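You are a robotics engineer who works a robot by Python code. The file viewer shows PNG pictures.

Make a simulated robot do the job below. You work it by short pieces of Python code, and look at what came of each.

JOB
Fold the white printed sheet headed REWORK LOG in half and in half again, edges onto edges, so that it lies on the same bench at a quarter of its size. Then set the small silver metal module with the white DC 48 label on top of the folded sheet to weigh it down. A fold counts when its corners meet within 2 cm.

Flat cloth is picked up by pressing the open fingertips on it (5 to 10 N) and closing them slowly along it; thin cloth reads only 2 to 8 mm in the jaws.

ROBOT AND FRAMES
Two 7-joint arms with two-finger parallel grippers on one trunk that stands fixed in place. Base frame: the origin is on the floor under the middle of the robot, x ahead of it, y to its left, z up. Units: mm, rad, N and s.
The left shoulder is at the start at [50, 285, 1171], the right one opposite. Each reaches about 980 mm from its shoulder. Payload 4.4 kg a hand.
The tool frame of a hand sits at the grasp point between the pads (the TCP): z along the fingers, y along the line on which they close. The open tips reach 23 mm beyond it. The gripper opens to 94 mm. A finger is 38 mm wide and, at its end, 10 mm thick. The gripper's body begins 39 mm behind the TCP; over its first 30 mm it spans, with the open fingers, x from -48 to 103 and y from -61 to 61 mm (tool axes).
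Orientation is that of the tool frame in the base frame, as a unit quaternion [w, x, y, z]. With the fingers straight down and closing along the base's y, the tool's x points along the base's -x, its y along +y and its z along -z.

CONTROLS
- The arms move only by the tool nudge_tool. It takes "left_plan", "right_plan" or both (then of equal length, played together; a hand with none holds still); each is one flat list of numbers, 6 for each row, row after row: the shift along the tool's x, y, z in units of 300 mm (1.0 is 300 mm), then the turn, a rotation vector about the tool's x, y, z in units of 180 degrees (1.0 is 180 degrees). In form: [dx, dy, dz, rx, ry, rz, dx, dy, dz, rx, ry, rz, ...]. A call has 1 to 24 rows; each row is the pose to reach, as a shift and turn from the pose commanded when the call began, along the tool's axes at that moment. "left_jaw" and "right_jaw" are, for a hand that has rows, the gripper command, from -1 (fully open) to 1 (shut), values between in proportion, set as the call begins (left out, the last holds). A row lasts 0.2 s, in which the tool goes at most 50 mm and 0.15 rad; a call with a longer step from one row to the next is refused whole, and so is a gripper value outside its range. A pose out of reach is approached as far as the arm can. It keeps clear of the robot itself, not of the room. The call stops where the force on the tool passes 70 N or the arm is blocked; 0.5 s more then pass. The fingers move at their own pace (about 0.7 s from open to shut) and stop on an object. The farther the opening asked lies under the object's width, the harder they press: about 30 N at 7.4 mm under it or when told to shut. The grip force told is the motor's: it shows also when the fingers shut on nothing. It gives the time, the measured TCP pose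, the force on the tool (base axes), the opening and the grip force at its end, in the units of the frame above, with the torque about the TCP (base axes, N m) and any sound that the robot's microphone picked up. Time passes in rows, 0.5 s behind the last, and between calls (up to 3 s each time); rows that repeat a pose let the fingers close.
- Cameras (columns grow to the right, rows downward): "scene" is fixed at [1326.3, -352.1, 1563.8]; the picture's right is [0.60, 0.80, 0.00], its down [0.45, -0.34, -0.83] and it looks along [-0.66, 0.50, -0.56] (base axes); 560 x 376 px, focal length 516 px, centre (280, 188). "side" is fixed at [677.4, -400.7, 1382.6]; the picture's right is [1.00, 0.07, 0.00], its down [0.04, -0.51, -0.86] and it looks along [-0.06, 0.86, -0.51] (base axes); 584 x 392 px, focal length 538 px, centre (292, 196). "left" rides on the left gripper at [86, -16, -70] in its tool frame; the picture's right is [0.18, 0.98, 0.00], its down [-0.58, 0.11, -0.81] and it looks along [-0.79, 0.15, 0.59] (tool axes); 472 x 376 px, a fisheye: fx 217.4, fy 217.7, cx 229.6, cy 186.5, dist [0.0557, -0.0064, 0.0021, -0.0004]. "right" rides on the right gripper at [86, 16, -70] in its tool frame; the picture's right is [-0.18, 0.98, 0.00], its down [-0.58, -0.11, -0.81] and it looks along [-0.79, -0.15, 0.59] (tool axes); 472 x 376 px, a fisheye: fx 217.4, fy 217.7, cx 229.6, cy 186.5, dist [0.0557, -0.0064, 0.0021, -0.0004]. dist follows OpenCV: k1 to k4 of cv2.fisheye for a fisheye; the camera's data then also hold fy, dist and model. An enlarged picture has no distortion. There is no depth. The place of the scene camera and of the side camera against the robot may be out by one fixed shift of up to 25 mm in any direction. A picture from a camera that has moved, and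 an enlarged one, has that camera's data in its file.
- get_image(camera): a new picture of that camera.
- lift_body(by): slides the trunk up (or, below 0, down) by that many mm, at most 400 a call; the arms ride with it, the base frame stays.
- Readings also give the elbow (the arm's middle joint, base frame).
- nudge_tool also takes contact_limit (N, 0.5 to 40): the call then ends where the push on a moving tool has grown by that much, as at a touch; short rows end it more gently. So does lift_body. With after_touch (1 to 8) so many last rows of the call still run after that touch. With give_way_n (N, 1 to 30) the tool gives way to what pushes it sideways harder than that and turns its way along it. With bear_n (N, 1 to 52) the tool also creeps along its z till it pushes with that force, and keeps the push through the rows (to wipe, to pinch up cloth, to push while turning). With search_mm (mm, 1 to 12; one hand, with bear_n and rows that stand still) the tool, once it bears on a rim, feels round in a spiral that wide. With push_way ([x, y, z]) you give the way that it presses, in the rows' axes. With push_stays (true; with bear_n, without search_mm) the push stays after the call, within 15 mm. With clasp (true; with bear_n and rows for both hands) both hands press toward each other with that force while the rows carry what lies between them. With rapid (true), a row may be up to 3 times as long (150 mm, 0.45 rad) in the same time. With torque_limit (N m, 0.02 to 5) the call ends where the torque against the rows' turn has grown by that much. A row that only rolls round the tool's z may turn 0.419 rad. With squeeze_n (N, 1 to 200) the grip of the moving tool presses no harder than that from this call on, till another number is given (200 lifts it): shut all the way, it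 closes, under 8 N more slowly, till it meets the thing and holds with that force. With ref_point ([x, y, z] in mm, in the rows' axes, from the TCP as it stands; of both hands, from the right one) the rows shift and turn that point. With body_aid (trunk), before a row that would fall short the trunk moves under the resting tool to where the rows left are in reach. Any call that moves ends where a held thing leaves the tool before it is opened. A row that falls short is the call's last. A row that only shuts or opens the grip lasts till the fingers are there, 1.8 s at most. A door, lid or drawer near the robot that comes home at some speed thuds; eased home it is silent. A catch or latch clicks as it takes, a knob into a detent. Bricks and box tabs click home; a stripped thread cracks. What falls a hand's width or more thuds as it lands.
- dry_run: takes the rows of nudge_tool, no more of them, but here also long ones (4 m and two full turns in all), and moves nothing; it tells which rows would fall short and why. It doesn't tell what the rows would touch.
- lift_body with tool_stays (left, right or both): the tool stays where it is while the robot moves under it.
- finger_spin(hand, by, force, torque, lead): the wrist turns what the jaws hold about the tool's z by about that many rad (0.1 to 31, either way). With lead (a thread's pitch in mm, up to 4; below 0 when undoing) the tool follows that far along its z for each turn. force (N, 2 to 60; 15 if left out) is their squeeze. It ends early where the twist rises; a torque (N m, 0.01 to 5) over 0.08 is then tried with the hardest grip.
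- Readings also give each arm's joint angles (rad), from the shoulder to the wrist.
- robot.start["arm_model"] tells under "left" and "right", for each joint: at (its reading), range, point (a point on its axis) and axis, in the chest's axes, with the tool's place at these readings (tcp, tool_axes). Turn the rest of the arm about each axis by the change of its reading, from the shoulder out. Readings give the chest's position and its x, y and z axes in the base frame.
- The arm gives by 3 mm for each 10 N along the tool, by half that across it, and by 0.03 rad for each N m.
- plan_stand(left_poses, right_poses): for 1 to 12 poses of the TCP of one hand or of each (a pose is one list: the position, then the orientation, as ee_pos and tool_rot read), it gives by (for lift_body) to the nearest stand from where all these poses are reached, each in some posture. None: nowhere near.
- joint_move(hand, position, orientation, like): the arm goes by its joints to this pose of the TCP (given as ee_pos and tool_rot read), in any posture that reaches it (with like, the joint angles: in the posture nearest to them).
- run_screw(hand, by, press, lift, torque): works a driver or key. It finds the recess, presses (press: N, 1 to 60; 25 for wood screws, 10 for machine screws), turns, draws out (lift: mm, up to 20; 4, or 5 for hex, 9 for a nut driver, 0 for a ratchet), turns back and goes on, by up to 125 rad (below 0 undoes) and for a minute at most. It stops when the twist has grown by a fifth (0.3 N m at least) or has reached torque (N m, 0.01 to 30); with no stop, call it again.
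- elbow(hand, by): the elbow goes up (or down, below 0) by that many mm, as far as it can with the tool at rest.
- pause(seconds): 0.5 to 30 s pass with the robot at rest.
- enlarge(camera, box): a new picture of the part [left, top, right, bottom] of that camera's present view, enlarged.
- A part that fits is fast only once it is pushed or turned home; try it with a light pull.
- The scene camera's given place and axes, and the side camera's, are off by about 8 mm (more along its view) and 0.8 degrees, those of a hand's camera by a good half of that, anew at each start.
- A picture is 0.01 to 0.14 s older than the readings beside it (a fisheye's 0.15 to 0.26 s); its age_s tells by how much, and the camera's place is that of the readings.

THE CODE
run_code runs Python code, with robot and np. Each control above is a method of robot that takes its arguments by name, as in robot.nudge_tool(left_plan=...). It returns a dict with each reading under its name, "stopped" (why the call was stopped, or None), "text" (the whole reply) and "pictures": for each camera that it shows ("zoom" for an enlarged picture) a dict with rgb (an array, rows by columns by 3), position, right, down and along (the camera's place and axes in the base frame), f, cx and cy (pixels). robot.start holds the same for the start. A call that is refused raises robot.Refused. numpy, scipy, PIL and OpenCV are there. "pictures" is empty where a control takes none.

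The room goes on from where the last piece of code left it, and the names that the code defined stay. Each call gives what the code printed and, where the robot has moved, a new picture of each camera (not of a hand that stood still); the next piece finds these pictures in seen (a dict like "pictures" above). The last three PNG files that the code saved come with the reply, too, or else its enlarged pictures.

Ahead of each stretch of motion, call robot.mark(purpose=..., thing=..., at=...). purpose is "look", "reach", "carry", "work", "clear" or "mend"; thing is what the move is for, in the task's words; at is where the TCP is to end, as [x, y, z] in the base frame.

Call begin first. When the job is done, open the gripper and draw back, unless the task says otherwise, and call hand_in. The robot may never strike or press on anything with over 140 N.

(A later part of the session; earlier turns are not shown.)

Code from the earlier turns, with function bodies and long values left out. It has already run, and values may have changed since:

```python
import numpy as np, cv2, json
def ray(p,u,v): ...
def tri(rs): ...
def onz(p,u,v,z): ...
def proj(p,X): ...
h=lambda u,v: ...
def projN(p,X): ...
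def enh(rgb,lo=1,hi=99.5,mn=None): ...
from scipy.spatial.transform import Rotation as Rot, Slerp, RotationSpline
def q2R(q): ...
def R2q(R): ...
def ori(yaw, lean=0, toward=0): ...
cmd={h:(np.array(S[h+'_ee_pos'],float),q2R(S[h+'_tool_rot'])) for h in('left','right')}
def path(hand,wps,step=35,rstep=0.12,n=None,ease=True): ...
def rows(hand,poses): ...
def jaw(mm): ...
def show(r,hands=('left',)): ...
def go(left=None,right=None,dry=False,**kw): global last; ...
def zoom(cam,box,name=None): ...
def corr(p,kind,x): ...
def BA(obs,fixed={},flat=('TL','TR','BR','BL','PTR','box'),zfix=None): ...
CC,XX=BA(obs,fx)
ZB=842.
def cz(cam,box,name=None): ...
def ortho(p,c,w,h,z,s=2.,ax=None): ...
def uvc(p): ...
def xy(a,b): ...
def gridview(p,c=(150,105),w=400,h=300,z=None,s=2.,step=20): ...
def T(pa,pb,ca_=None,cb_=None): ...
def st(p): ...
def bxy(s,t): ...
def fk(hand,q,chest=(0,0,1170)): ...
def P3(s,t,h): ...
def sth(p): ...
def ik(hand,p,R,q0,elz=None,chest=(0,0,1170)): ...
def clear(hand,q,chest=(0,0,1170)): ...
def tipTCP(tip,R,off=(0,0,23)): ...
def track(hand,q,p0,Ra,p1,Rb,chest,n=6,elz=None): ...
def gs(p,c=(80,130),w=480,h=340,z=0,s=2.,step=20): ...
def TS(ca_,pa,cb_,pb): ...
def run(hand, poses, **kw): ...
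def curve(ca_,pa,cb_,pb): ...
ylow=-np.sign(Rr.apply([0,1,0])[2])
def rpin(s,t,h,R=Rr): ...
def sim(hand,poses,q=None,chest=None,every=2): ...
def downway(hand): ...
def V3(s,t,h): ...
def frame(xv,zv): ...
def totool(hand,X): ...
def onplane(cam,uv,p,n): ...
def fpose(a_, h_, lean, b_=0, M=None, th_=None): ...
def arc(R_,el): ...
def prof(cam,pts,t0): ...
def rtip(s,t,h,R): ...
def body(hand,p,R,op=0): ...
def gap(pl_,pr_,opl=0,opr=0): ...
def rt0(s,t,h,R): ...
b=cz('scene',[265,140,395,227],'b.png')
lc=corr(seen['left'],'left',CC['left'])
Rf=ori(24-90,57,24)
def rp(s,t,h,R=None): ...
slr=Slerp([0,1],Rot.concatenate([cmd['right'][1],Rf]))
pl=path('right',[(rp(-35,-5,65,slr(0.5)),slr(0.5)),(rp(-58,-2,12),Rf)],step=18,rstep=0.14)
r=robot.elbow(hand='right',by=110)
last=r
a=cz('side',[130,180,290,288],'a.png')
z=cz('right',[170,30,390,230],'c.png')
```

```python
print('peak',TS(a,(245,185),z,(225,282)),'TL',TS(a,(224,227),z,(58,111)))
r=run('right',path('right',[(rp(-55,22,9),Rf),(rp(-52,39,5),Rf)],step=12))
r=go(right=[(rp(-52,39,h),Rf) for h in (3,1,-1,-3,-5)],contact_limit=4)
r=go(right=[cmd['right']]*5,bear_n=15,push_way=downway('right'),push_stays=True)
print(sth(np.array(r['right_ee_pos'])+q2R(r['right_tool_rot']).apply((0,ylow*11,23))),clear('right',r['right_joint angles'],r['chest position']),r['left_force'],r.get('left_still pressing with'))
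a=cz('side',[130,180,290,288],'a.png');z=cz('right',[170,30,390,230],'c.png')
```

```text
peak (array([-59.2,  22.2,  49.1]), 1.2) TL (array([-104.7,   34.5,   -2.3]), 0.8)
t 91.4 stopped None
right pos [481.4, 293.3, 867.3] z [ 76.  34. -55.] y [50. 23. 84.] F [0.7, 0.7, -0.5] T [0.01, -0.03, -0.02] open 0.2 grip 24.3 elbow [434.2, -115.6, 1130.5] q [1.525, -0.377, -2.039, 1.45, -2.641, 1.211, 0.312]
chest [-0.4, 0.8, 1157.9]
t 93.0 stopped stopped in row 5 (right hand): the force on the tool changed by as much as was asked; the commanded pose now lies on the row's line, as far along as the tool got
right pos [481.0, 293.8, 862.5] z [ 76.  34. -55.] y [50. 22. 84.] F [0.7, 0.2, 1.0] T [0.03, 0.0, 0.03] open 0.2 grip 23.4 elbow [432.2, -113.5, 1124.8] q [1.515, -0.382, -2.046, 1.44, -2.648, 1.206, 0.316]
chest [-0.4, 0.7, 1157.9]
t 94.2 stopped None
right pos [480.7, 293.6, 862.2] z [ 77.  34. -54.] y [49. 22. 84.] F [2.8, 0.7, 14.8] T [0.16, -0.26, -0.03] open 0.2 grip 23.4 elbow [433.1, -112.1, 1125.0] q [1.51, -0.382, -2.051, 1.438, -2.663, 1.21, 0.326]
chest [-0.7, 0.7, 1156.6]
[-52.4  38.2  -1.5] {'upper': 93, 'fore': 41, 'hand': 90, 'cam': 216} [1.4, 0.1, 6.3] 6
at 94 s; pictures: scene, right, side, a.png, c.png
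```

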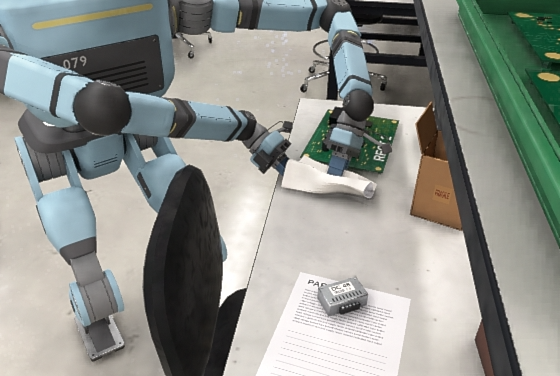

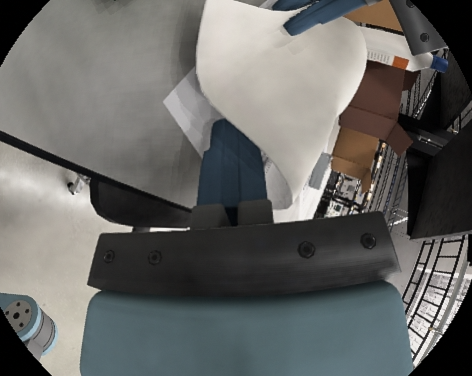

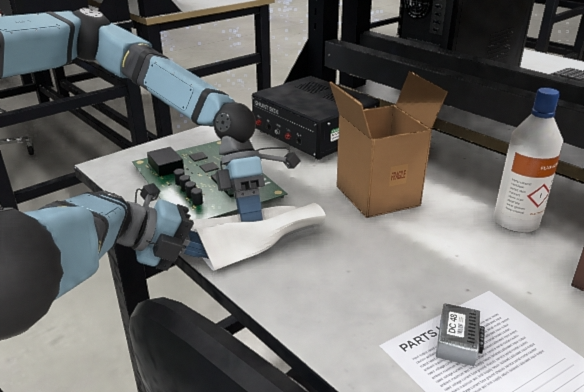

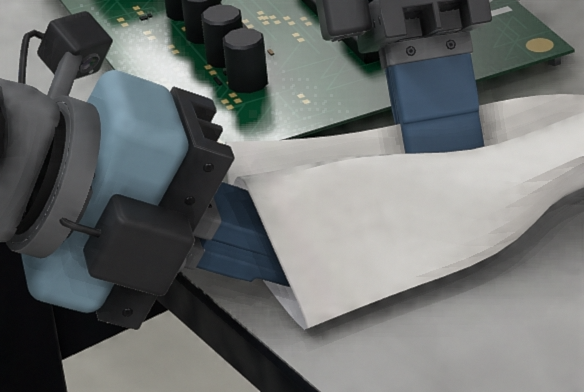

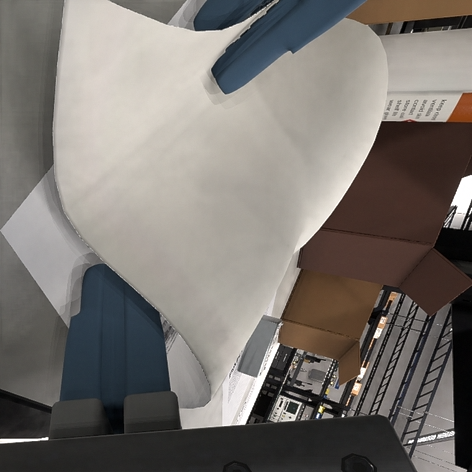

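```python
M=np.array([-78,136.]);th=np.radians(-7)
cmd['left']=(np.array(last['left_ee_pos']),q2R(last['left_tool_rot']))
pl=path('left',[fpose(24,52,-33,3,th_=np.radians(-15)),fpose(65,118,-25),fpose(140,135,-4),fpose(205,100,15),fpose(232,62,24)],step=22,rstep=0.11)
print(len(pl),[gap(p,cmd['right']) for p in pl[::2]])
d=go(left=pl,dry=True)
if 'every row' in d['text']:
    robot.mark(purpose='mend',thing='open the REWORK LOG sheet out again',at=pl[-1][0].tolist())
    r=run('left',pl)
    print(r['right_force'],r.get('right_still pressing with'))
    a=cz('side',[160,165,400,326],'a.png');b=cz('scene',[255,140,405,240],'b.png');z=cz('right',[150,0,390,240],'c.png')
```

```text
17 [62, 65, 81, 95, 109, 130, 148, 163, 173]
every row is in reach
t 98.1 stopped None
left pos [689.7, 195.8, 922.1] z [-26.  33. -91.] y [ 55. -72. -42.] F [-6.9, 3.1, -2.0] T [0.03, 0.23, 0.12] open 2.0 grip 30.2 elbow [449.4, 416.4, 1137.0] q [1.534, 0.363, -1.737, 1.18, 1.573, -1.824, -1.667]
chest [-1.2, -0.4, 1156.3]
[4.6, -1.7, 13.6] 15
at 98 s; pictures: scene, left, side, a.png, b.png, c.png
```

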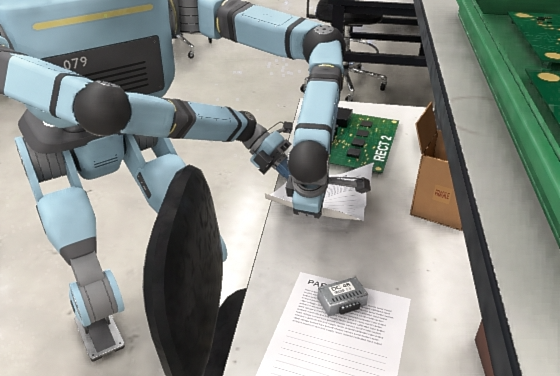

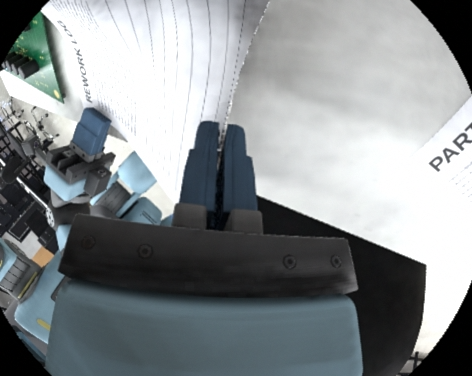

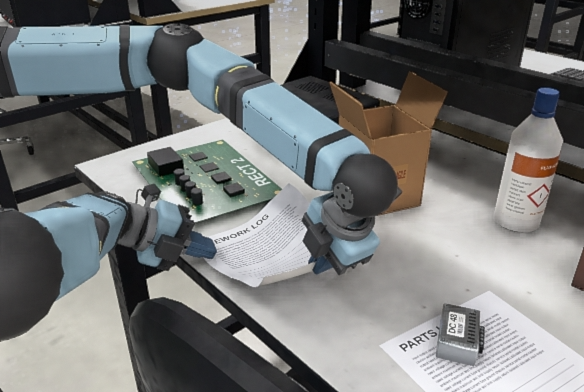

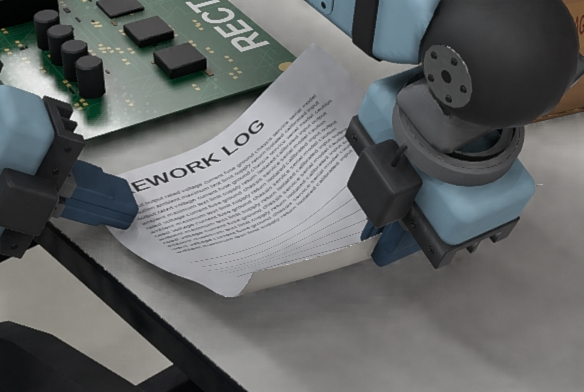

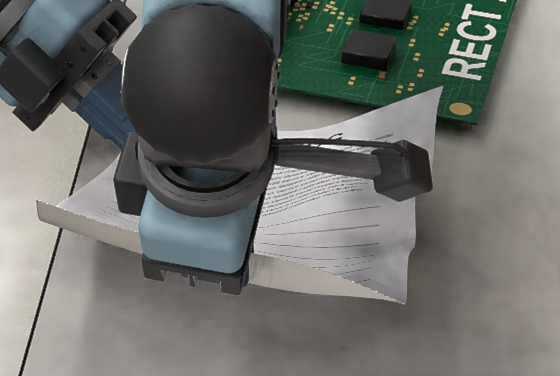

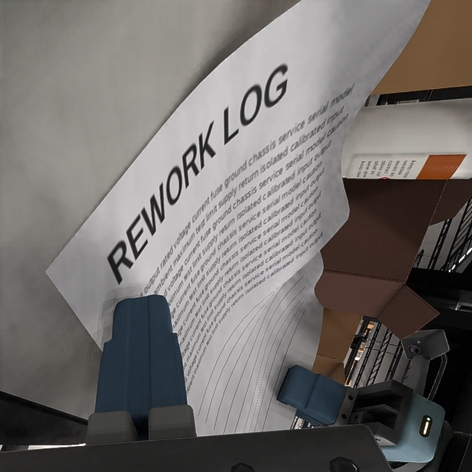

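```python
r=run('left',path('left',[fpose(220,58,20)],step=8))
print(r['right_force'])
cmd['right']=(np.array(r['right_ee_pos']),q2R(r['right_tool_rot']))
Rf2=ori(15-90,52,15)
robot.mark(purpose='reach',thing='REWORK LOG sheet beside its middle line',at=rp(22,36,0,Rf2).tolist())
pl=path('right',[(rp(-48,37,18),Rf),(rp(-15,36,26,Rf2),Rf2)],step=14,rstep=0.08)
q=sim('right',pl+[(rp(22,36,20,Rf2),Rf2),(rp(22,36,0,Rf2),Rf2)])
r=run('right',pl)
print(clear('right',r['right_joint angles'],r['chest position']))
a=cz('side',[160,165,400,326],'a.png');b=cz('scene',[255,140,405,240],'b.png');z=cz('right',[120,0,390,240],'c.png')
```

```text
t 99.4 stopped None
left pos [684.7, 205.5, 919.5] z [-22.  28. -94.] y [ 57. -74. -35.] F [0.0, 0.1, 0.0] T [-0.03, 0.02, 0.02] open 2.0 grip 30.3 elbow [437.1, 437.9, 1139.8] q [1.529, 0.428, -1.716, 1.262, 1.557, -1.761, -1.649]
chest [-1.0, -0.7, 1156.4]
[3.4, -1.0, 14.6]
0 0.0 [1.53, -0.37, -2.03, 1.46, -2.65, 1.21, 0.32] [ 198. -298.  289.] [98, 46, 92, 217]
2 0.0 [1.55, -0.36, -1.99, 1.47, -2.57, 1.26, 0.3] [ 205. -300.  299.] [105, 53, 96, 220]
4 0.0 [1.55, -0.33, -1.97, 1.45, -2.5, 1.29, 0.28] [ 215. -304.  299.] [108, 48, 93, 217]
6 0.0 [1.53, -0.28, -2.01, 1.45, -2.54, 1.24, 0.29] [ 236. -314.  288.] [109, 17, 61, 188]
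t 101.4 stopped None
right pos [507.0, 267.9, 884.2] z [ 75.  20. -63.] y [61. 16. 78.] F [-0.1, 0.3, 0.0] T [0.0, 0.02, 0.02] open 0.2 grip 23.5 elbow [439.3, -131.2, 1134.0] q [1.541, -0.333, -1.97, 1.44, -2.491, 1.286, 0.278]
chest [-0.4, -0.0, 1156.1]
{'upper': 104, 'fore': 43, 'hand': 91, 'cam': 216}
at 102 s; pictures: scene, right, left, side, a.png, b.png, c.png
```

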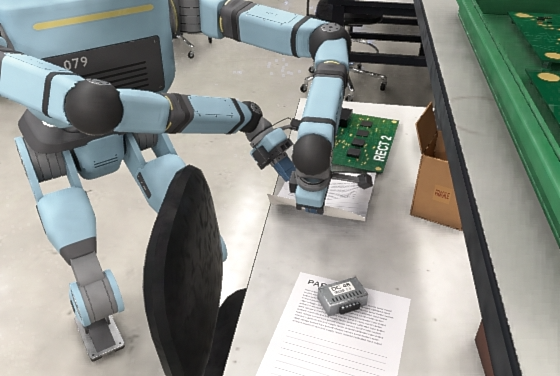

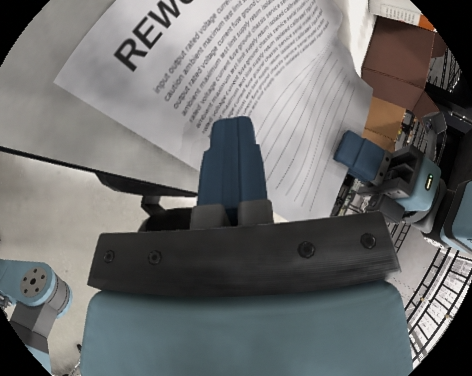

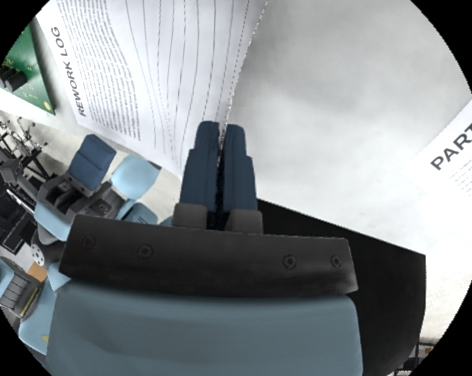

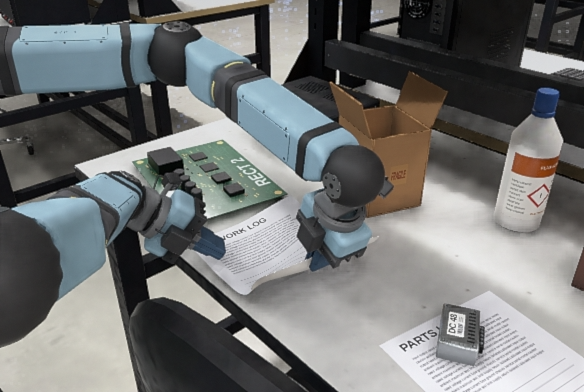

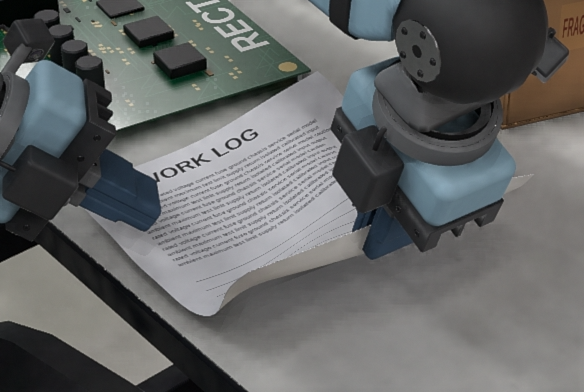

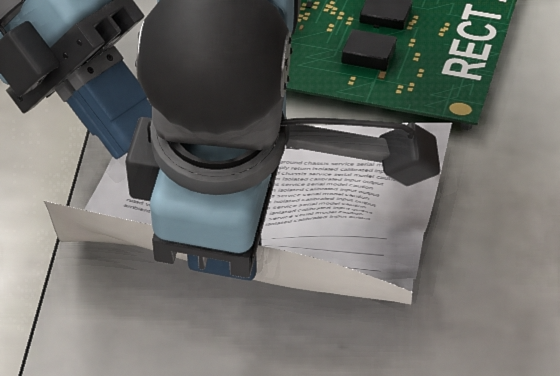

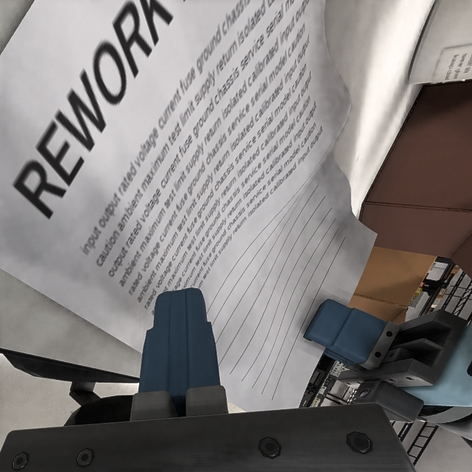

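```python
rc=corr(seen['right'],'right',CC['right']);lc=corr(seen['left'],'left',CC['left'])
print('TL',sth(onz(rc,54,82,ZB+1)),TS(rc,(54,82),lc,(80,140)),'TR',TS(a,(318,72),b,(451,123)),'BL',TS(a,(228,287),b,(46,201)),'BR',TS(a,(533,174),b,(411,292)),'kink',TS(a,(212,316),b,(59,240)))
print('front',[sth(onz(a,*p,ZB+2)) for p in [(93,226),(140,266),(185,305)]],[sth(onz(rc,*p,ZB+2)) for p in [(120,128),(190,166)]])
for p,q in [((228,287),(46,201)),((533,174),(411,292))]: print(totool('left',tri([ray(a,*p),ray(b,*q)])[0]))
gs(lc,c=(20,120),w=300,h=260,s=2.5).save('b.png');gs(a,c=(20,120),w=300,h=260,s=2.5).save('a.png')
```

```text
TL [-105.8   31.     1. ] (array([-100.7,   20.6,   11.3]), 12.3) TR (array([-74.4, 239.1,  26.9]), 1.0) BL (array([120.9,   2.1,  68.7]), 2.8) BR (array([164.5, 214.1,  67. ]), 0.8) kink (array([97.4,  6.3, 26.6]), 0.6)
front [array([-53.3,  16.1,   2. ]), array([ 4.1, 15.9,  2. ]), array([55.2, 15.3,  2. ])] [array([-72.1,  24.8,   2. ]), array([-18.3,  19.8,   2. ])]
[-108.9   -9.2   12.9]
[107.    6.7   8.1]
at 102 s; pictures: b.png, a.png
```

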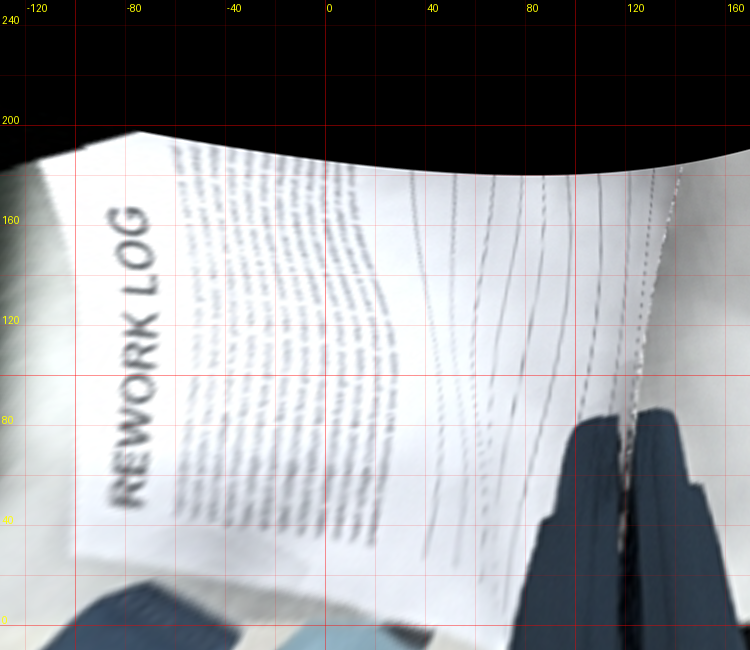

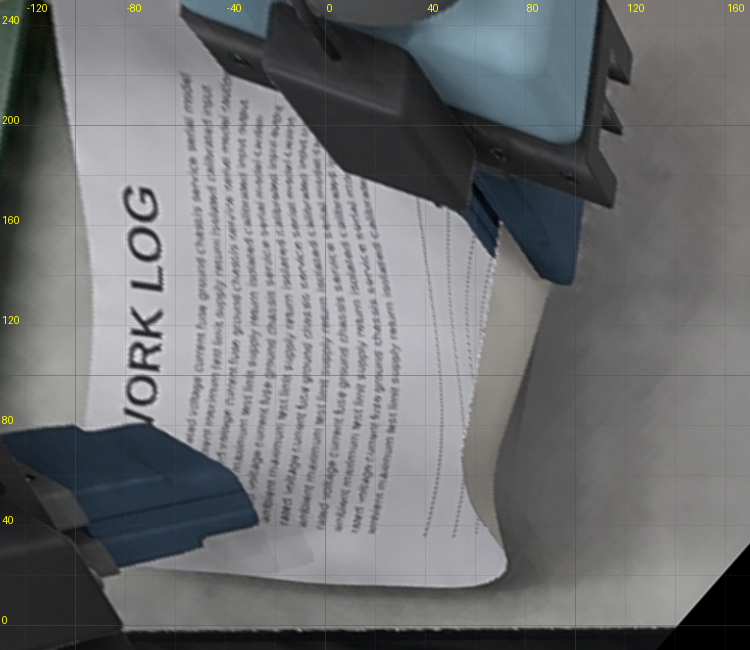

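```python
r=robot.elbow(hand='right',by=35);last=r
r=run('right',path('right',[(rp(8,35,20,Rf2),Rf2),(rp(14,35,5,Rf2),Rf2)],step=12))
print(clear('right',r['right_joint angles'],r['chest position']))
r=go(right=[(rp(14,35,h,Rf2),Rf2) for h in (2,0,-2,-4,-6)],contact_limit=5)
robot.mark(purpose='work',thing='hold the REWORK LOG sheet beside its middle line',at=r['right_ee_pos'])
r=go(right=[cmd['right']]*5,bear_n=18,push_way=downway('right'),push_stays=True)
print(sth(np.array(r['right_ee_pos'])+q2R(r['right_tool_rot']).apply((0,ylow*11,23))),clear('right',r['right_joint angles'],r['chest position']),r['left_force'])
a=cz('side',[160,165,400,326],'a.png');z=cz('right',[120,0,390,240],'c.png')
```

```text
t 103.9 stopped None
right pos [526.4, 247.8, 863.1] z [ 75.  20. -63.] y [61. 16. 78.] F [-0.1, 0.2, -0.5] T [-0.01, 0.0, -0.01] open 0.2 grip 23.2 elbow [444.4, -142.1, 1141.0] q [1.56, -0.304, -2.039, 1.447, -2.491, 1.22, 0.321]
chest [-0.2, -0.2, 1155.1]
{'upper': 111, 'fore': 25, 'hand': 64, 'cam': 191}
t 104.9 stopped stopped in row 2 (right hand): the force on the tool changed by as much as was asked; the commanded pose now lies on the row's line, as far along as the tool got
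right pos [526.5, 247.8, 863.1] z [ 75.  20. -63.] y [61. 16. 78.] F [0.6, 0.5, 0.4] T [0.0, 0.01, 0.01] open 0.2 grip 23.3 elbow [444.4, -142.1, 1141.0] q [1.56, -0.304, -2.039, 1.447, -2.491, 1.22, 0.321]
chest [-0.3, -0.2, 1155.0]
t 106.2 stopped None
right pos [526.1, 247.8, 862.7] z [ 76.  20. -62.] y [60. 16. 79.] F [1.3, -1.2, 17.9] T [0.01, -0.25, 0.02] open 0.2 grip 23.1 elbow [447.8, -142.6, 1139.1] q [1.557, -0.305, -2.042, 1.445, -2.506, 1.223, 0.33]
chest [-0.9, -0.0, 1154.6]
[12.9 35.2 -2.2] {'upper': 110, 'fore': 24, 'hand': 64, 'cam': 190} [0.1, 0.9, 0.5]
at 106 s; pictures: scene, right, side, a.png, c.png
```

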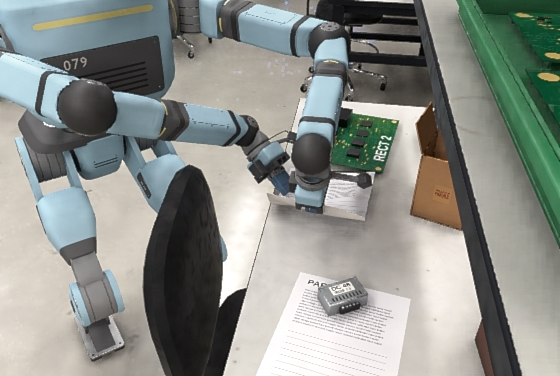

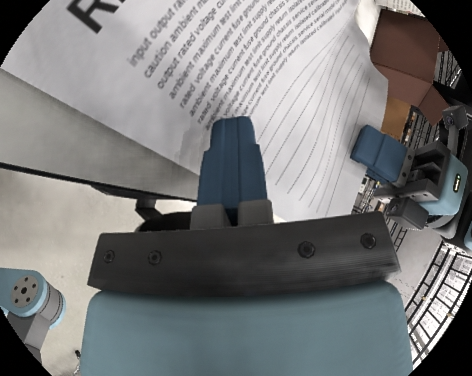

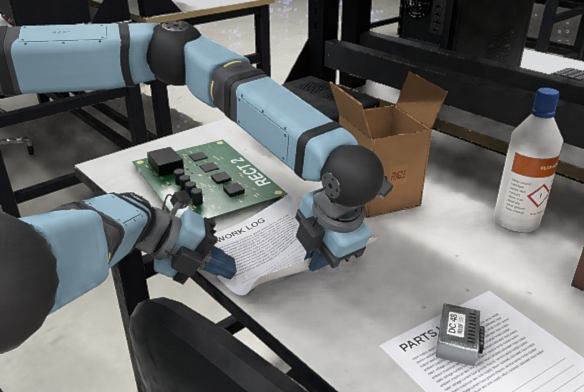

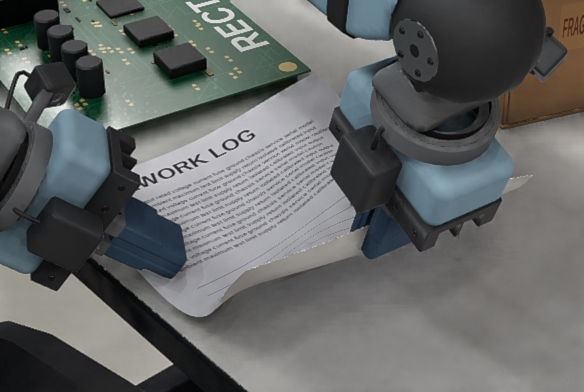

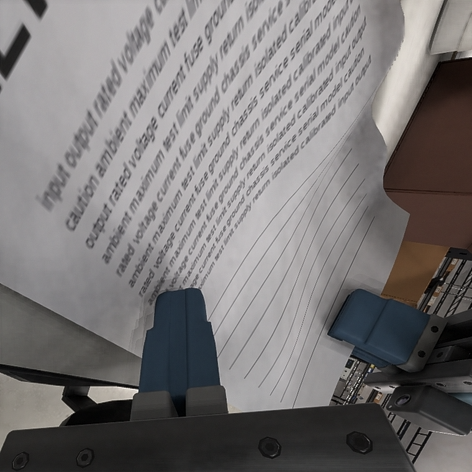

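```python
Rf3=ori(17-90,63,17)
cmd['right']=(np.array(last['right_ee_pos']),q2R(last['right_tool_rot']))
pl=path('right',[(rp(11,35,5,Rf2),Rf2),(rp(-4,34,3,Rf3),Rf3)],step=8,rstep=0.07)
q=sim('right',pl)
B_=body('right',*pl[-1]);Bs=np.c_[st(B_),B_[:,2]-ZB]
print('below bench max t',Bs[Bs[:,2]<-3,1].max())
for h0 in range(20,140,20):
    k=(Bs[:,2]>=h0)&(Bs[:,2]<h0+20)&(Bs[:,0]>-70)
    if k.any(): i=np.argmax(Bs[k,1]+0.123*Bs[k,0]);print(h0,Bs[k][i])
d=go(right=pl,dry=True)
if 'every row' in d['text']:
    r=run('right',pl)
    r=go(right=[(rp(-4,34,h,Rf3),Rf3) for h in (1,-1,-3,-5,-7)],contact_limit=5)
    r=go(right=[cmd['right']]*5,bear_n=18,push_way=downway('right'),push_stays=True)
    print(sth(np.array(r['right_ee_pos'])+q2R(r['right_tool_rot']).apply((0,ylow*11,23))),clear('right',r['right_joint angles'],r['chest position']),r['left_force'])
    a=cz('side',[160,165,400,326],'a.png')
```

```text
0 0.0 [1.57, -0.31, -2.04, 1.45, -2.5, 1.23, 0.32] [ 225. -308.  302.] [112, 28, 67, 193]
2 0.0 [1.57, -0.32, -2.07, 1.47, -2.6, 1.26, 0.39] [ 218. -305.  302.] [110, 30, 63, 191]
4 0.0 [1.56, -0.35, -2.11, 1.48, -2.71, 1.3, 0.46] [ 208. -301.  298.] [105, 31, 61, 188]
below bench max t -18.381085450192433
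20 [-16.1  51.7  22.6]
40 [-24.7  37.7  41.1]
60 [-42.4  19.2  78.6]
80 [-38.4  26.8  95.3]
100 [-42.8  18.5 100.1]
120 [-69.4 -56.3 123.2]
every row is in reach
t 107.6 stopped None
right pos [510.6, 257.3, 859.9] z [ 85.  25. -46.] y [44. 13. 89.] F [3.4, -1.6, 5.0] T [0.04, -0.14, -0.05] open 0.2 grip 23.4 elbow [435.8, -120.9, 1135.5] q [1.55, -0.354, -2.11, 1.47, -2.697, 1.304, 0.461]
chest [-1.3, -0.2, 1154.4]
t 108.6 stopped stopped in row 2 (right hand): the force on the tool changed by as much as was asked; the commanded pose now lies on the row's line, as far along as the tool got
right pos [510.4, 257.2, 860.1] z [ 85.  25. -46.] y [44. 13. 89.] F [0.9, -0.9, 0.0] T [-0.02, -0.01, -0.04] open 0.2 grip 23.6 elbow [436.9, -122.6, 1132.6] q [1.55, -0.354, -2.11, 1.471, -2.702, 1.307, 0.466]
chest [-1.2, -0.2, 1154.3]
t 109.8 stopped None
right pos [509.2, 257.2, 859.2] z [ 85.  26. -45.] y [44. 13. 89.] F [2.2, 0.1, 18.8] T [0.07, -0.32, -0.01] open 0.2 grip 23.0 elbow [440.1, -124.8, 1135.8] q [1.548, -0.353, -2.114, 1.471, -2.71, 1.302, 0.468]
chest [-0.8, -1.2, 1154.5]
[-4.1 33.8 -3.1] {'upper': 102, 'fore': 27, 'hand': 58, 'cam': 185} [-1.3, -0.1, 0.1]
at 110 s; pictures: scene, right, side, a.png
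```

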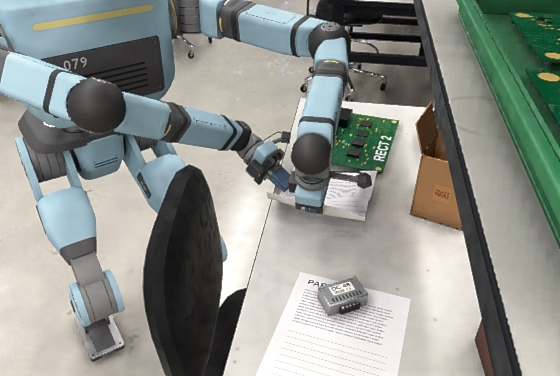

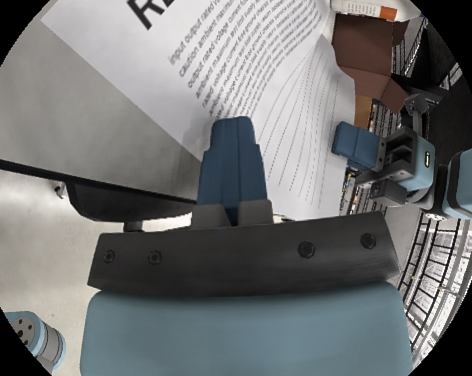

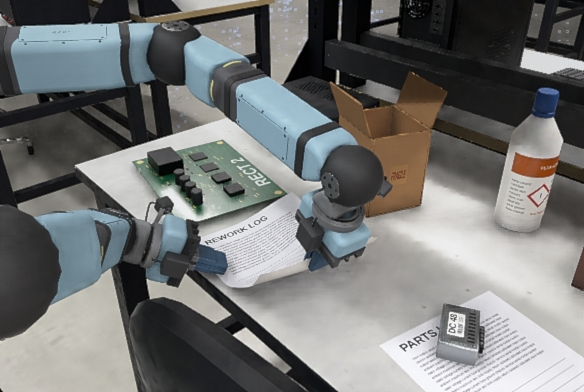

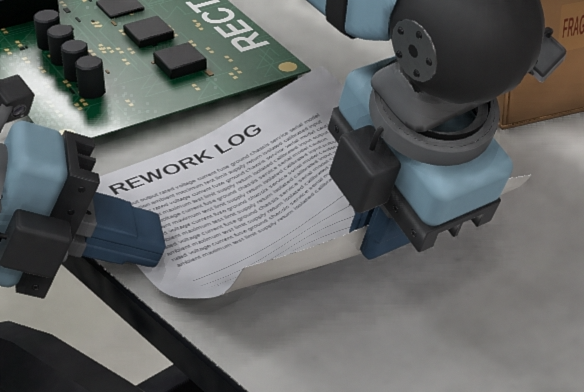

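```python
M=np.array([-92,135.]);th=np.radians(-7)
rd=np.radians
pl=path('left',[fpose(205,85,6),fpose(165,108,-12,8,th_=rd(-8)),fpose(112,106,-27,22,th_=rd(-11)),fpose(66,82,-33,16,th_=rd(-11))],step=16,rstep=0.09)
print(len(pl),[gap(p,cmd['right']) for p in pl[::2]])
d=go(left=pl,dry=True)
if 'every row' in d['text']:
    robot.mark(purpose='work',thing='first fold of the REWORK LOG sheet',at=fpose(30,7,-30)[0].tolist())
    r=run('left',pl)
    print(r['right_force'],r.get('right_still pressing with'))
    a=cz('side',[140,150,360,298],'a.png');b=cz('scene',[255,130,405,230],'b.png');z=cz('right',[0,0,400,240],'c.png')
```

```text
15 [130, 120, 115, 108, 104, 99, 97, 88]
every row is in reach
t 113.2 stopped None
left pos [574.9, 359.3, 941.9] z [ 30. -44. -85.] y [ 47. -70.  53.] F [-0.5, -5.6, -3.0] T [0.08, -0.16, 0.16] open 2.0 grip 30.4 elbow [209.0, 673.0, 1115.8] q [1.309, 1.216, -1.447, 1.911, 1.628, -0.949, -1.918]
chest [-0.4, -1.0, 1154.8]
[2.1, 7.1, 18.3] 18
at 113 s; pictures: scene, left, side, a.png, b.png, c.png
```

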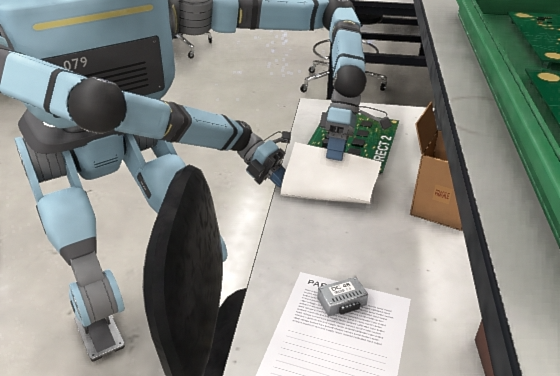

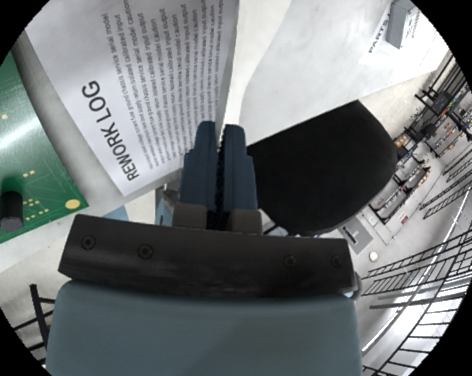

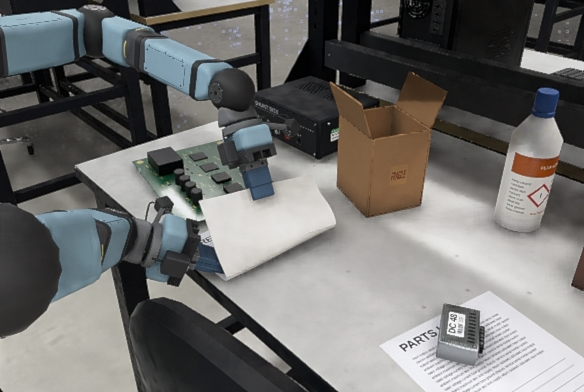

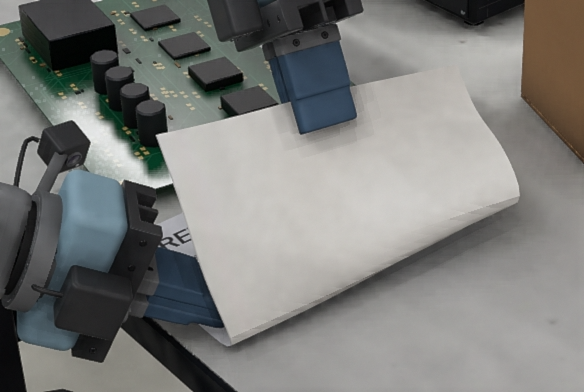

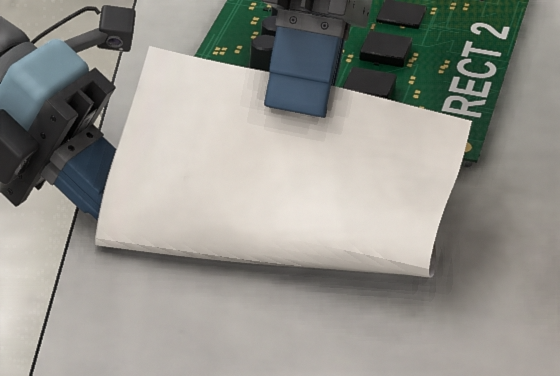

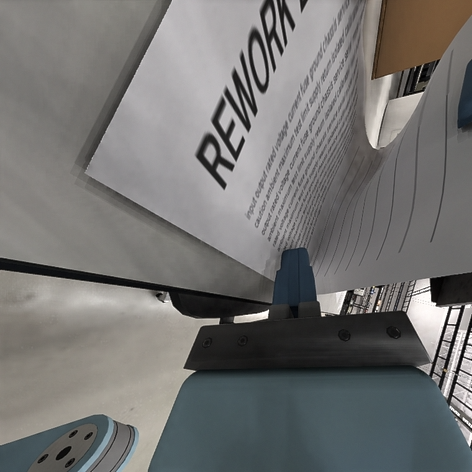

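```python
lc=corr(seen['left'],'left',CC['left'])
for n,p,q in [('BL',(156,134),(149,45)),('BR',(459,68),(471,121))]:
    x,e=tri([ray(a,*p),ray(b,*q)]);print(n,sth(x),e,totool('left',x))
print('bend front',TS(a,(233,343),b,(96,243)),'back',TS(a,(519,200),b,(429,273)))
print('TL',TS(z,(85,172),lc,(124,195)),sth(onz(lc,124,195,ZB+1)),sth(onz(z,85,172,ZB+1)))
gs(lc,c=(-30,120),w=240,h=260,s=2.5).save('b.png')
c=cz('left',[10,0,250,240],'c.png')
```

```text
BL [-68.6  37.5  97.7] [0.5, 0.5] [-105.4  -10.8   -4.5]
BR [-19.1 244.2  90.1] [0.6, 0.6] [106.9  -7.6   7.1]
bend front (array([29. , 18.4,  5.6]), 0.3) back (array([ 59.3, 226.2,  29.6]), 0.3)
TL (array([-108. ,   23.3,   -1. ]), 0.6) [-106.9   25.8    1. ] [-108.9   23.     1. ]
at 113 s; pictures: b.png, c.png
```

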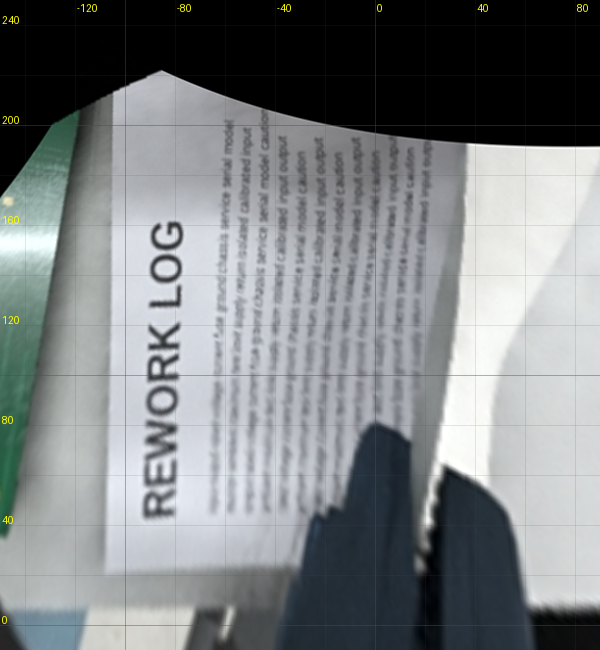

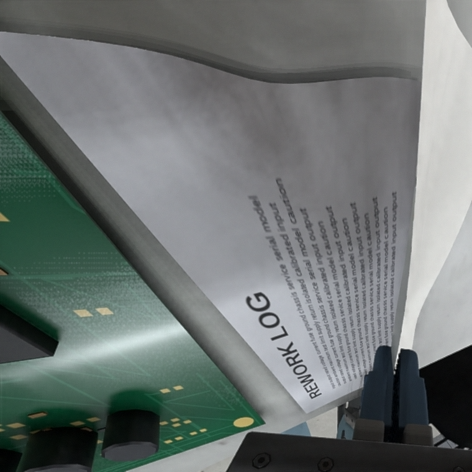

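```python
print('cap',sth(onz(a,152,138,ZB+7)),'chip',sth(onz(a,250,103,ZB+14)))
M=np.array([-105.5,131.]);th=rd(0.5)
pl=path('left',[fpose(58,52,-32,3,th_=rd(-3)),fpose(37,24,-31)],step=10,rstep=0.06)
print(len(pl),[gap(p,cmd['right']) for p in pl[::2]])
r=run('left',pl)
print(r['right_force'],r.get('right_still pressing with'))
a=cz('side',[140,170,340,304],'a.png');b=cz('scene',[255,135,395,229],'b.png');z=cz('right',[0,0,400,240],'c.png')
```

```text
cap [-200.1  107.6    7. ] chip [-184.   184.5   14. ]
9 [84, 67, 53, 45, 44]
t 115.4 stopped None
left pos [537.0, 380.9, 886.3] z [ 35. -37. -86.] y [ 60. -61.  51.] F [-1.5, -9.6, 1.5] T [-0.35, 0.05, -0.27] open 2.0 grip 29.9 elbow [172.6, 681.1, 1112.7] q [1.25, 1.3, -1.541, 2.0, 1.44, -0.819, -1.676]
chest [-1.1, -1.6, 1154.8]
[3.3, 6.1, 18.8] 18
at 116 s; pictures: scene, left, side, a.png, b.png, c.png
```

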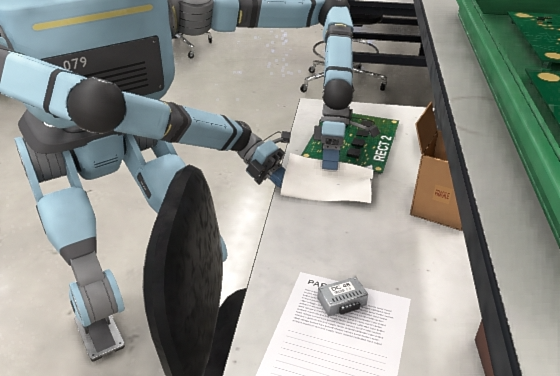

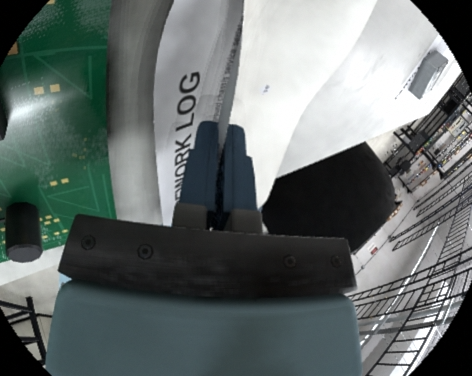

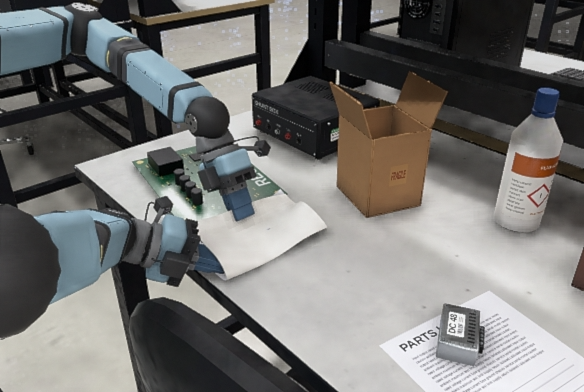

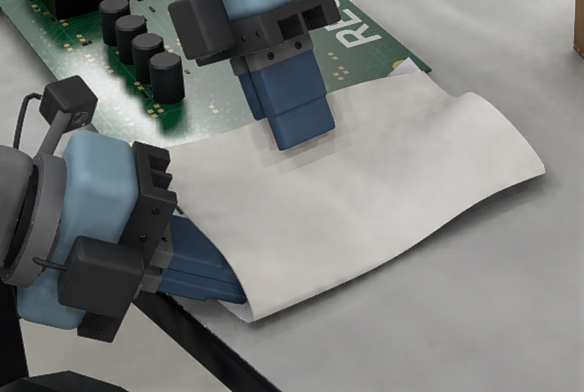

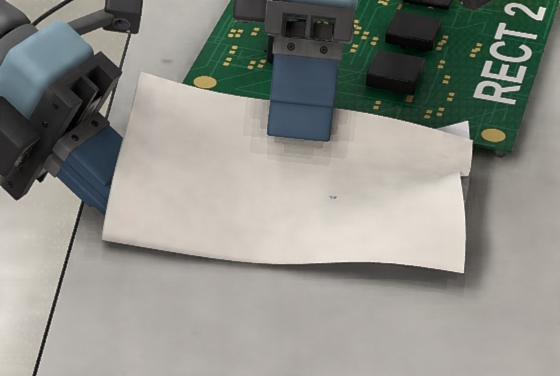

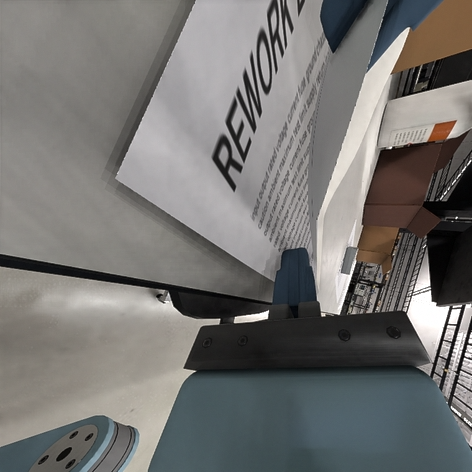

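```python
lc=corr(seen['left'],'left',CC['left'])
print('TL',sth(onz(z,116,178,ZB+1)),'TR',TS(a,(409,58),b,(468,121)),'BR',TS(a,(421,70),b,(472,141)),'BL',TS(z,(317,228),b,(141,72)))
print('bend front',TS(a,(252,321),b,(103,239)),'back',TS(a,(545,172),b,(464,272)))
print('top edge',[sth(onz(lc,*p,ZB+1)) for p in [(162,40),(155,90),(155,150),(162,215)]],[sth(onz(z,*p,ZB+1)) for p in [(155,90),(192,10)]])
c=cz('left',[110,0,330,230],'c.png');a2=cz('side',[260,175,340,240],'a.png');b2=cz('scene',[320,150,385,210],'b.png')
```

```text
TL [-105.6   25.4    1. ] TR (array([-93.5, 228.6,  34.2]), 0.1) BR (array([-85.5, 232.3,  26.1]), 1.1) BL (array([-95.1,  23.4,  48.4]), 0.2)
bend front (array([25.5, 18. ,  3.1]), 0.2) back (array([ 33.2, 230.1,   9.1]), 0.8)
top edge [array([-95.5, 180.1,   1. ]), array([-99. , 154.5,   1. ]), array([-101.3,  111.9,    1. ]), array([-102.6,   24. ,    1. ])] [array([-105. ,   49.2,    1. ]), array([-104.2,   73.2,    1. ])]
at 119 s; pictures: c.png, a.png, b.png
```

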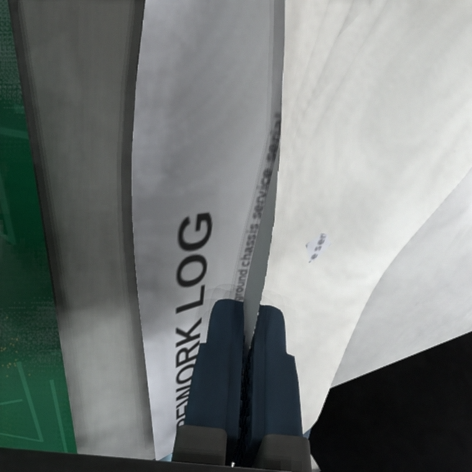

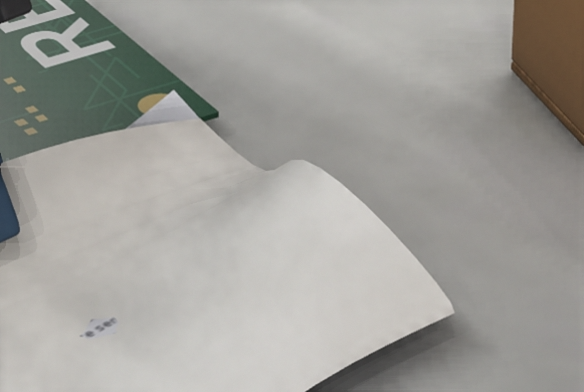

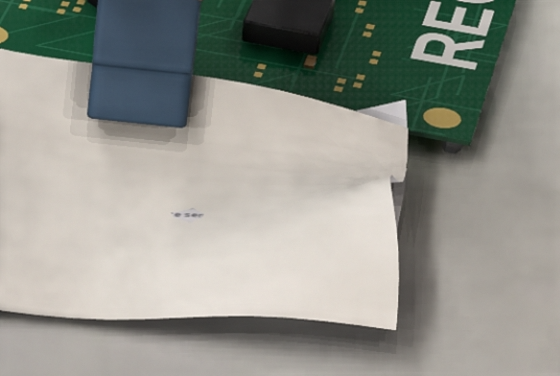

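```python
r=go(left=[fpose(34,h,-31) for h in (20,16,12,9)])
r=go(left=[fpose(34,h,-31) for h in (7,5,3,1,-1)],contact_limit=6)
r=go(left=[cmd['left']]*5,bear_n=22,push_way=downway('left'),push_stays=True)
print(sth(np.array(r['left_ee_pos'])+q2R(r['left_tool_rot']).apply([0,0,23])),r['right_force'])
cmd['right']=(np.array(r['right_ee_pos']),q2R(r['right_tool_rot']))
robot.mark(purpose='clear',thing='right fingers out of the first fold',at=rp(-22,-16,6,Rf3).tolist())
pl=path('right',[(rp(-10,28,2,Rf3),Rf3),(rp(-22,-16,4,Rf3),Rf3)],step=9)
r=run('right',pl)
print(r['left_force'],r.get('left_still pressing with'),clear('right',r['right_joint angles'],r['chest position']))
a=cz('side',[140,170,340,304],'a.png');b=cz('scene',[255,135,395,229],'b.png');z=cz('right',[0,0,400,240],'c.png')
```

```text
t 120.3 stopped None
left pos [534.3, 382.8, 874.5] z [ 35. -38. -86.] y [ 60. -61.  52.] F [-3.5, -13.1, 6.5] T [-0.4, -0.07, -0.3] open 2.0 grip 30.0 elbow [175.0, 683.5, 1110.8] q [1.227, 1.3, -1.548, 1.991, 1.431, -0.789, -1.684]
chest [-0.7, -2.6, 1155.9]
t 121.5 stopped stopped in row 4 (left hand): the force on the tool changed by as much as was asked; the commanded pose now lies on the row's line, as far along as the tool got
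left pos [535.3, 382.9, 873.7] z [ 37. -38. -85.] y [ 59. -61.  53.] F [-1.9, -5.6, 3.4] T [-0.13, 0.0, -0.13] open 2.0 grip 29.8 elbow [175.1, 685.7, 1111.1] q [1.22, 1.3, -1.545, 1.995, 1.419, -0.773, -1.688]
chest [-0.6, -2.2, 1155.7]
t 122.7 stopped None
left pos [535.4, 382.1, 870.7] z [ 38. -38. -84.] y [ 58. -61.  54.] F [-3.1, -5.3, 21.9] T [-0.24, -0.49, -0.21] open 1.8 grip 29.8 elbow [173.8, 682.7, 1111.3] q [1.206, 1.304, -1.546, 1.995, 1.401, -0.744, -1.691]
chest [-2.1, -2.5, 1155.4]
[-68.6 126.9   9.4] [4.4, 8.0, 15.9]
t 125.4 stopped None
right pos [463.5, 233.0, 860.8] z [ 85.  25. -47.] y [45. 13. 88.] F [-0.2, 0.5, 0.1] T [-0.01, 0.03, 0.0] open 0.2 grip 23.4 elbow [439.4, -133.7, 1138.6] q [1.553, -0.33, -2.11, 1.616, -2.712, 1.41, 0.518]
chest [-2.5, -1.9, 1156.5]
[-1.8, -3.8, 21.1] 22 {'upper': 108, 'fore': 48, 'hand': 39, 'cam': 164}
at 125 s; pictures: scene, right, left, side, a.png, b.png, c.png
```

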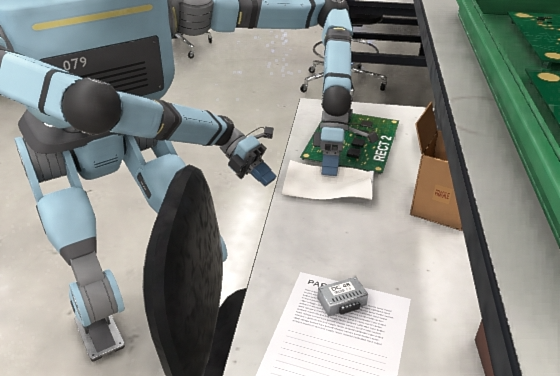

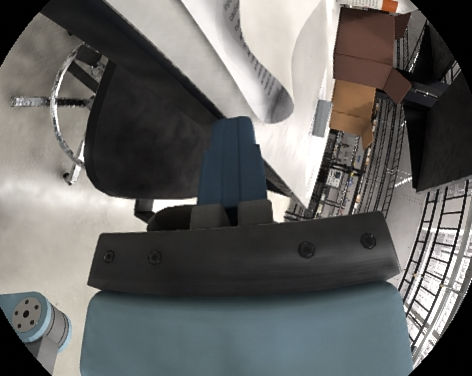

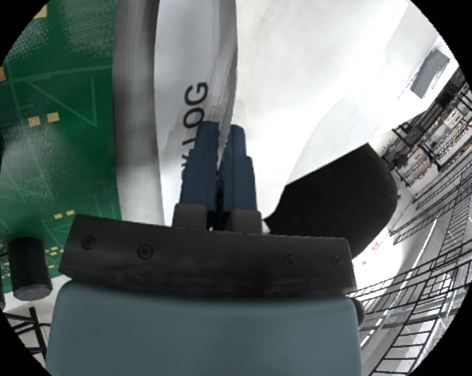

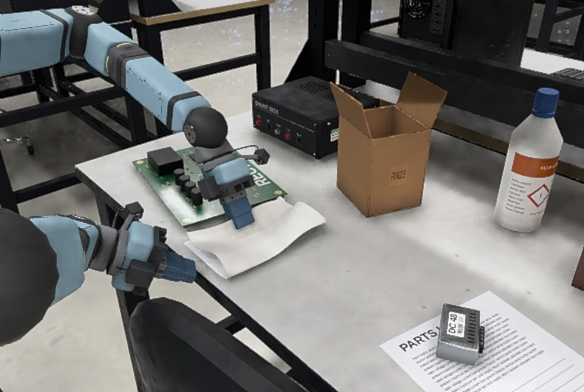

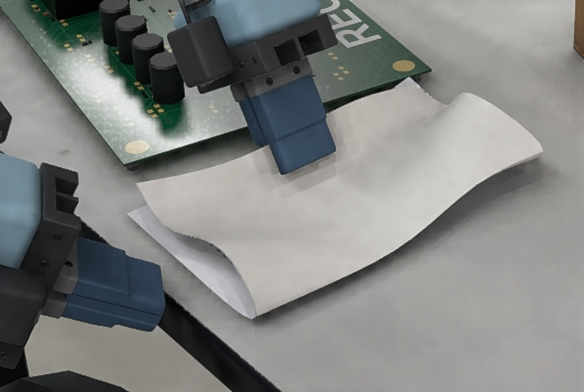

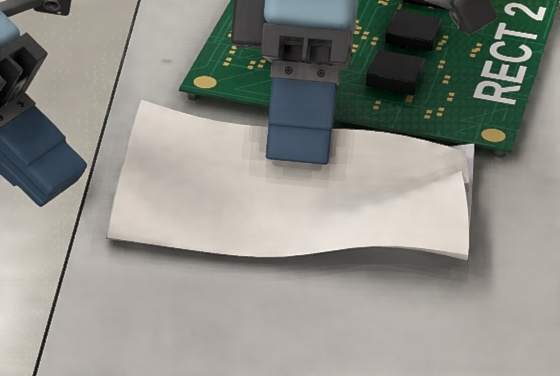

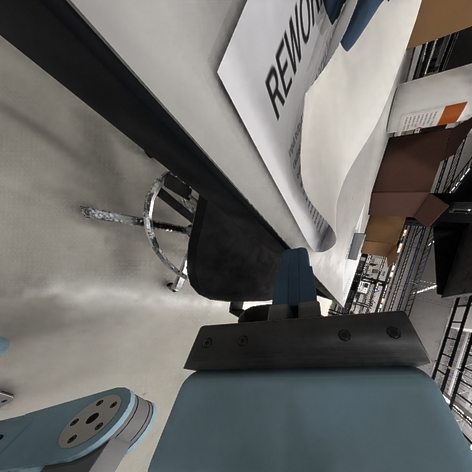

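```python
lc=corr(seen['left'],'left',CC['left'])
print('TL',TS(a,(126,214),z,(217,71)),'BL',TS(a,(136,183),z,(303,97)),TS(a,(136,183),b,(141,100)),'apex',TS(a,(255,317),b,(106,237)),'back apex',TS(a,(542,151),b,(468,257)))
a2=cz('side',[260,180,340,240],'a.png');b2=cz('scene',[335,155,385,205],'b.png')
print('top edge',[sth(onz(lc,*p,ZB+1)) for p in [(157,0),(154,90),(157,150),(164,215)]])
c=cz('left',[110,0,330,230],'c.png')
```

```text
TL (array([-109.1,   21.4,    1. ]), 1.4) BL (array([-97.6,  23.7,  26.8]), 0.0) (array([-96.8,  23.4,  26.9]), 0.4) apex (array([25.9, 19.8,  5. ]), 0.2) back apex (array([ 29. , 231.8,  19.4]), 1.1)
top edge [array([-101. ,  201.7,    1. ]), array([-102.5,  166.9,    1. ]), array([-103.3,  132.7,    1. ]), array([-104.7,   64.1,    1. ])]
at 125 s; pictures: a.png, b.png, c.png
```

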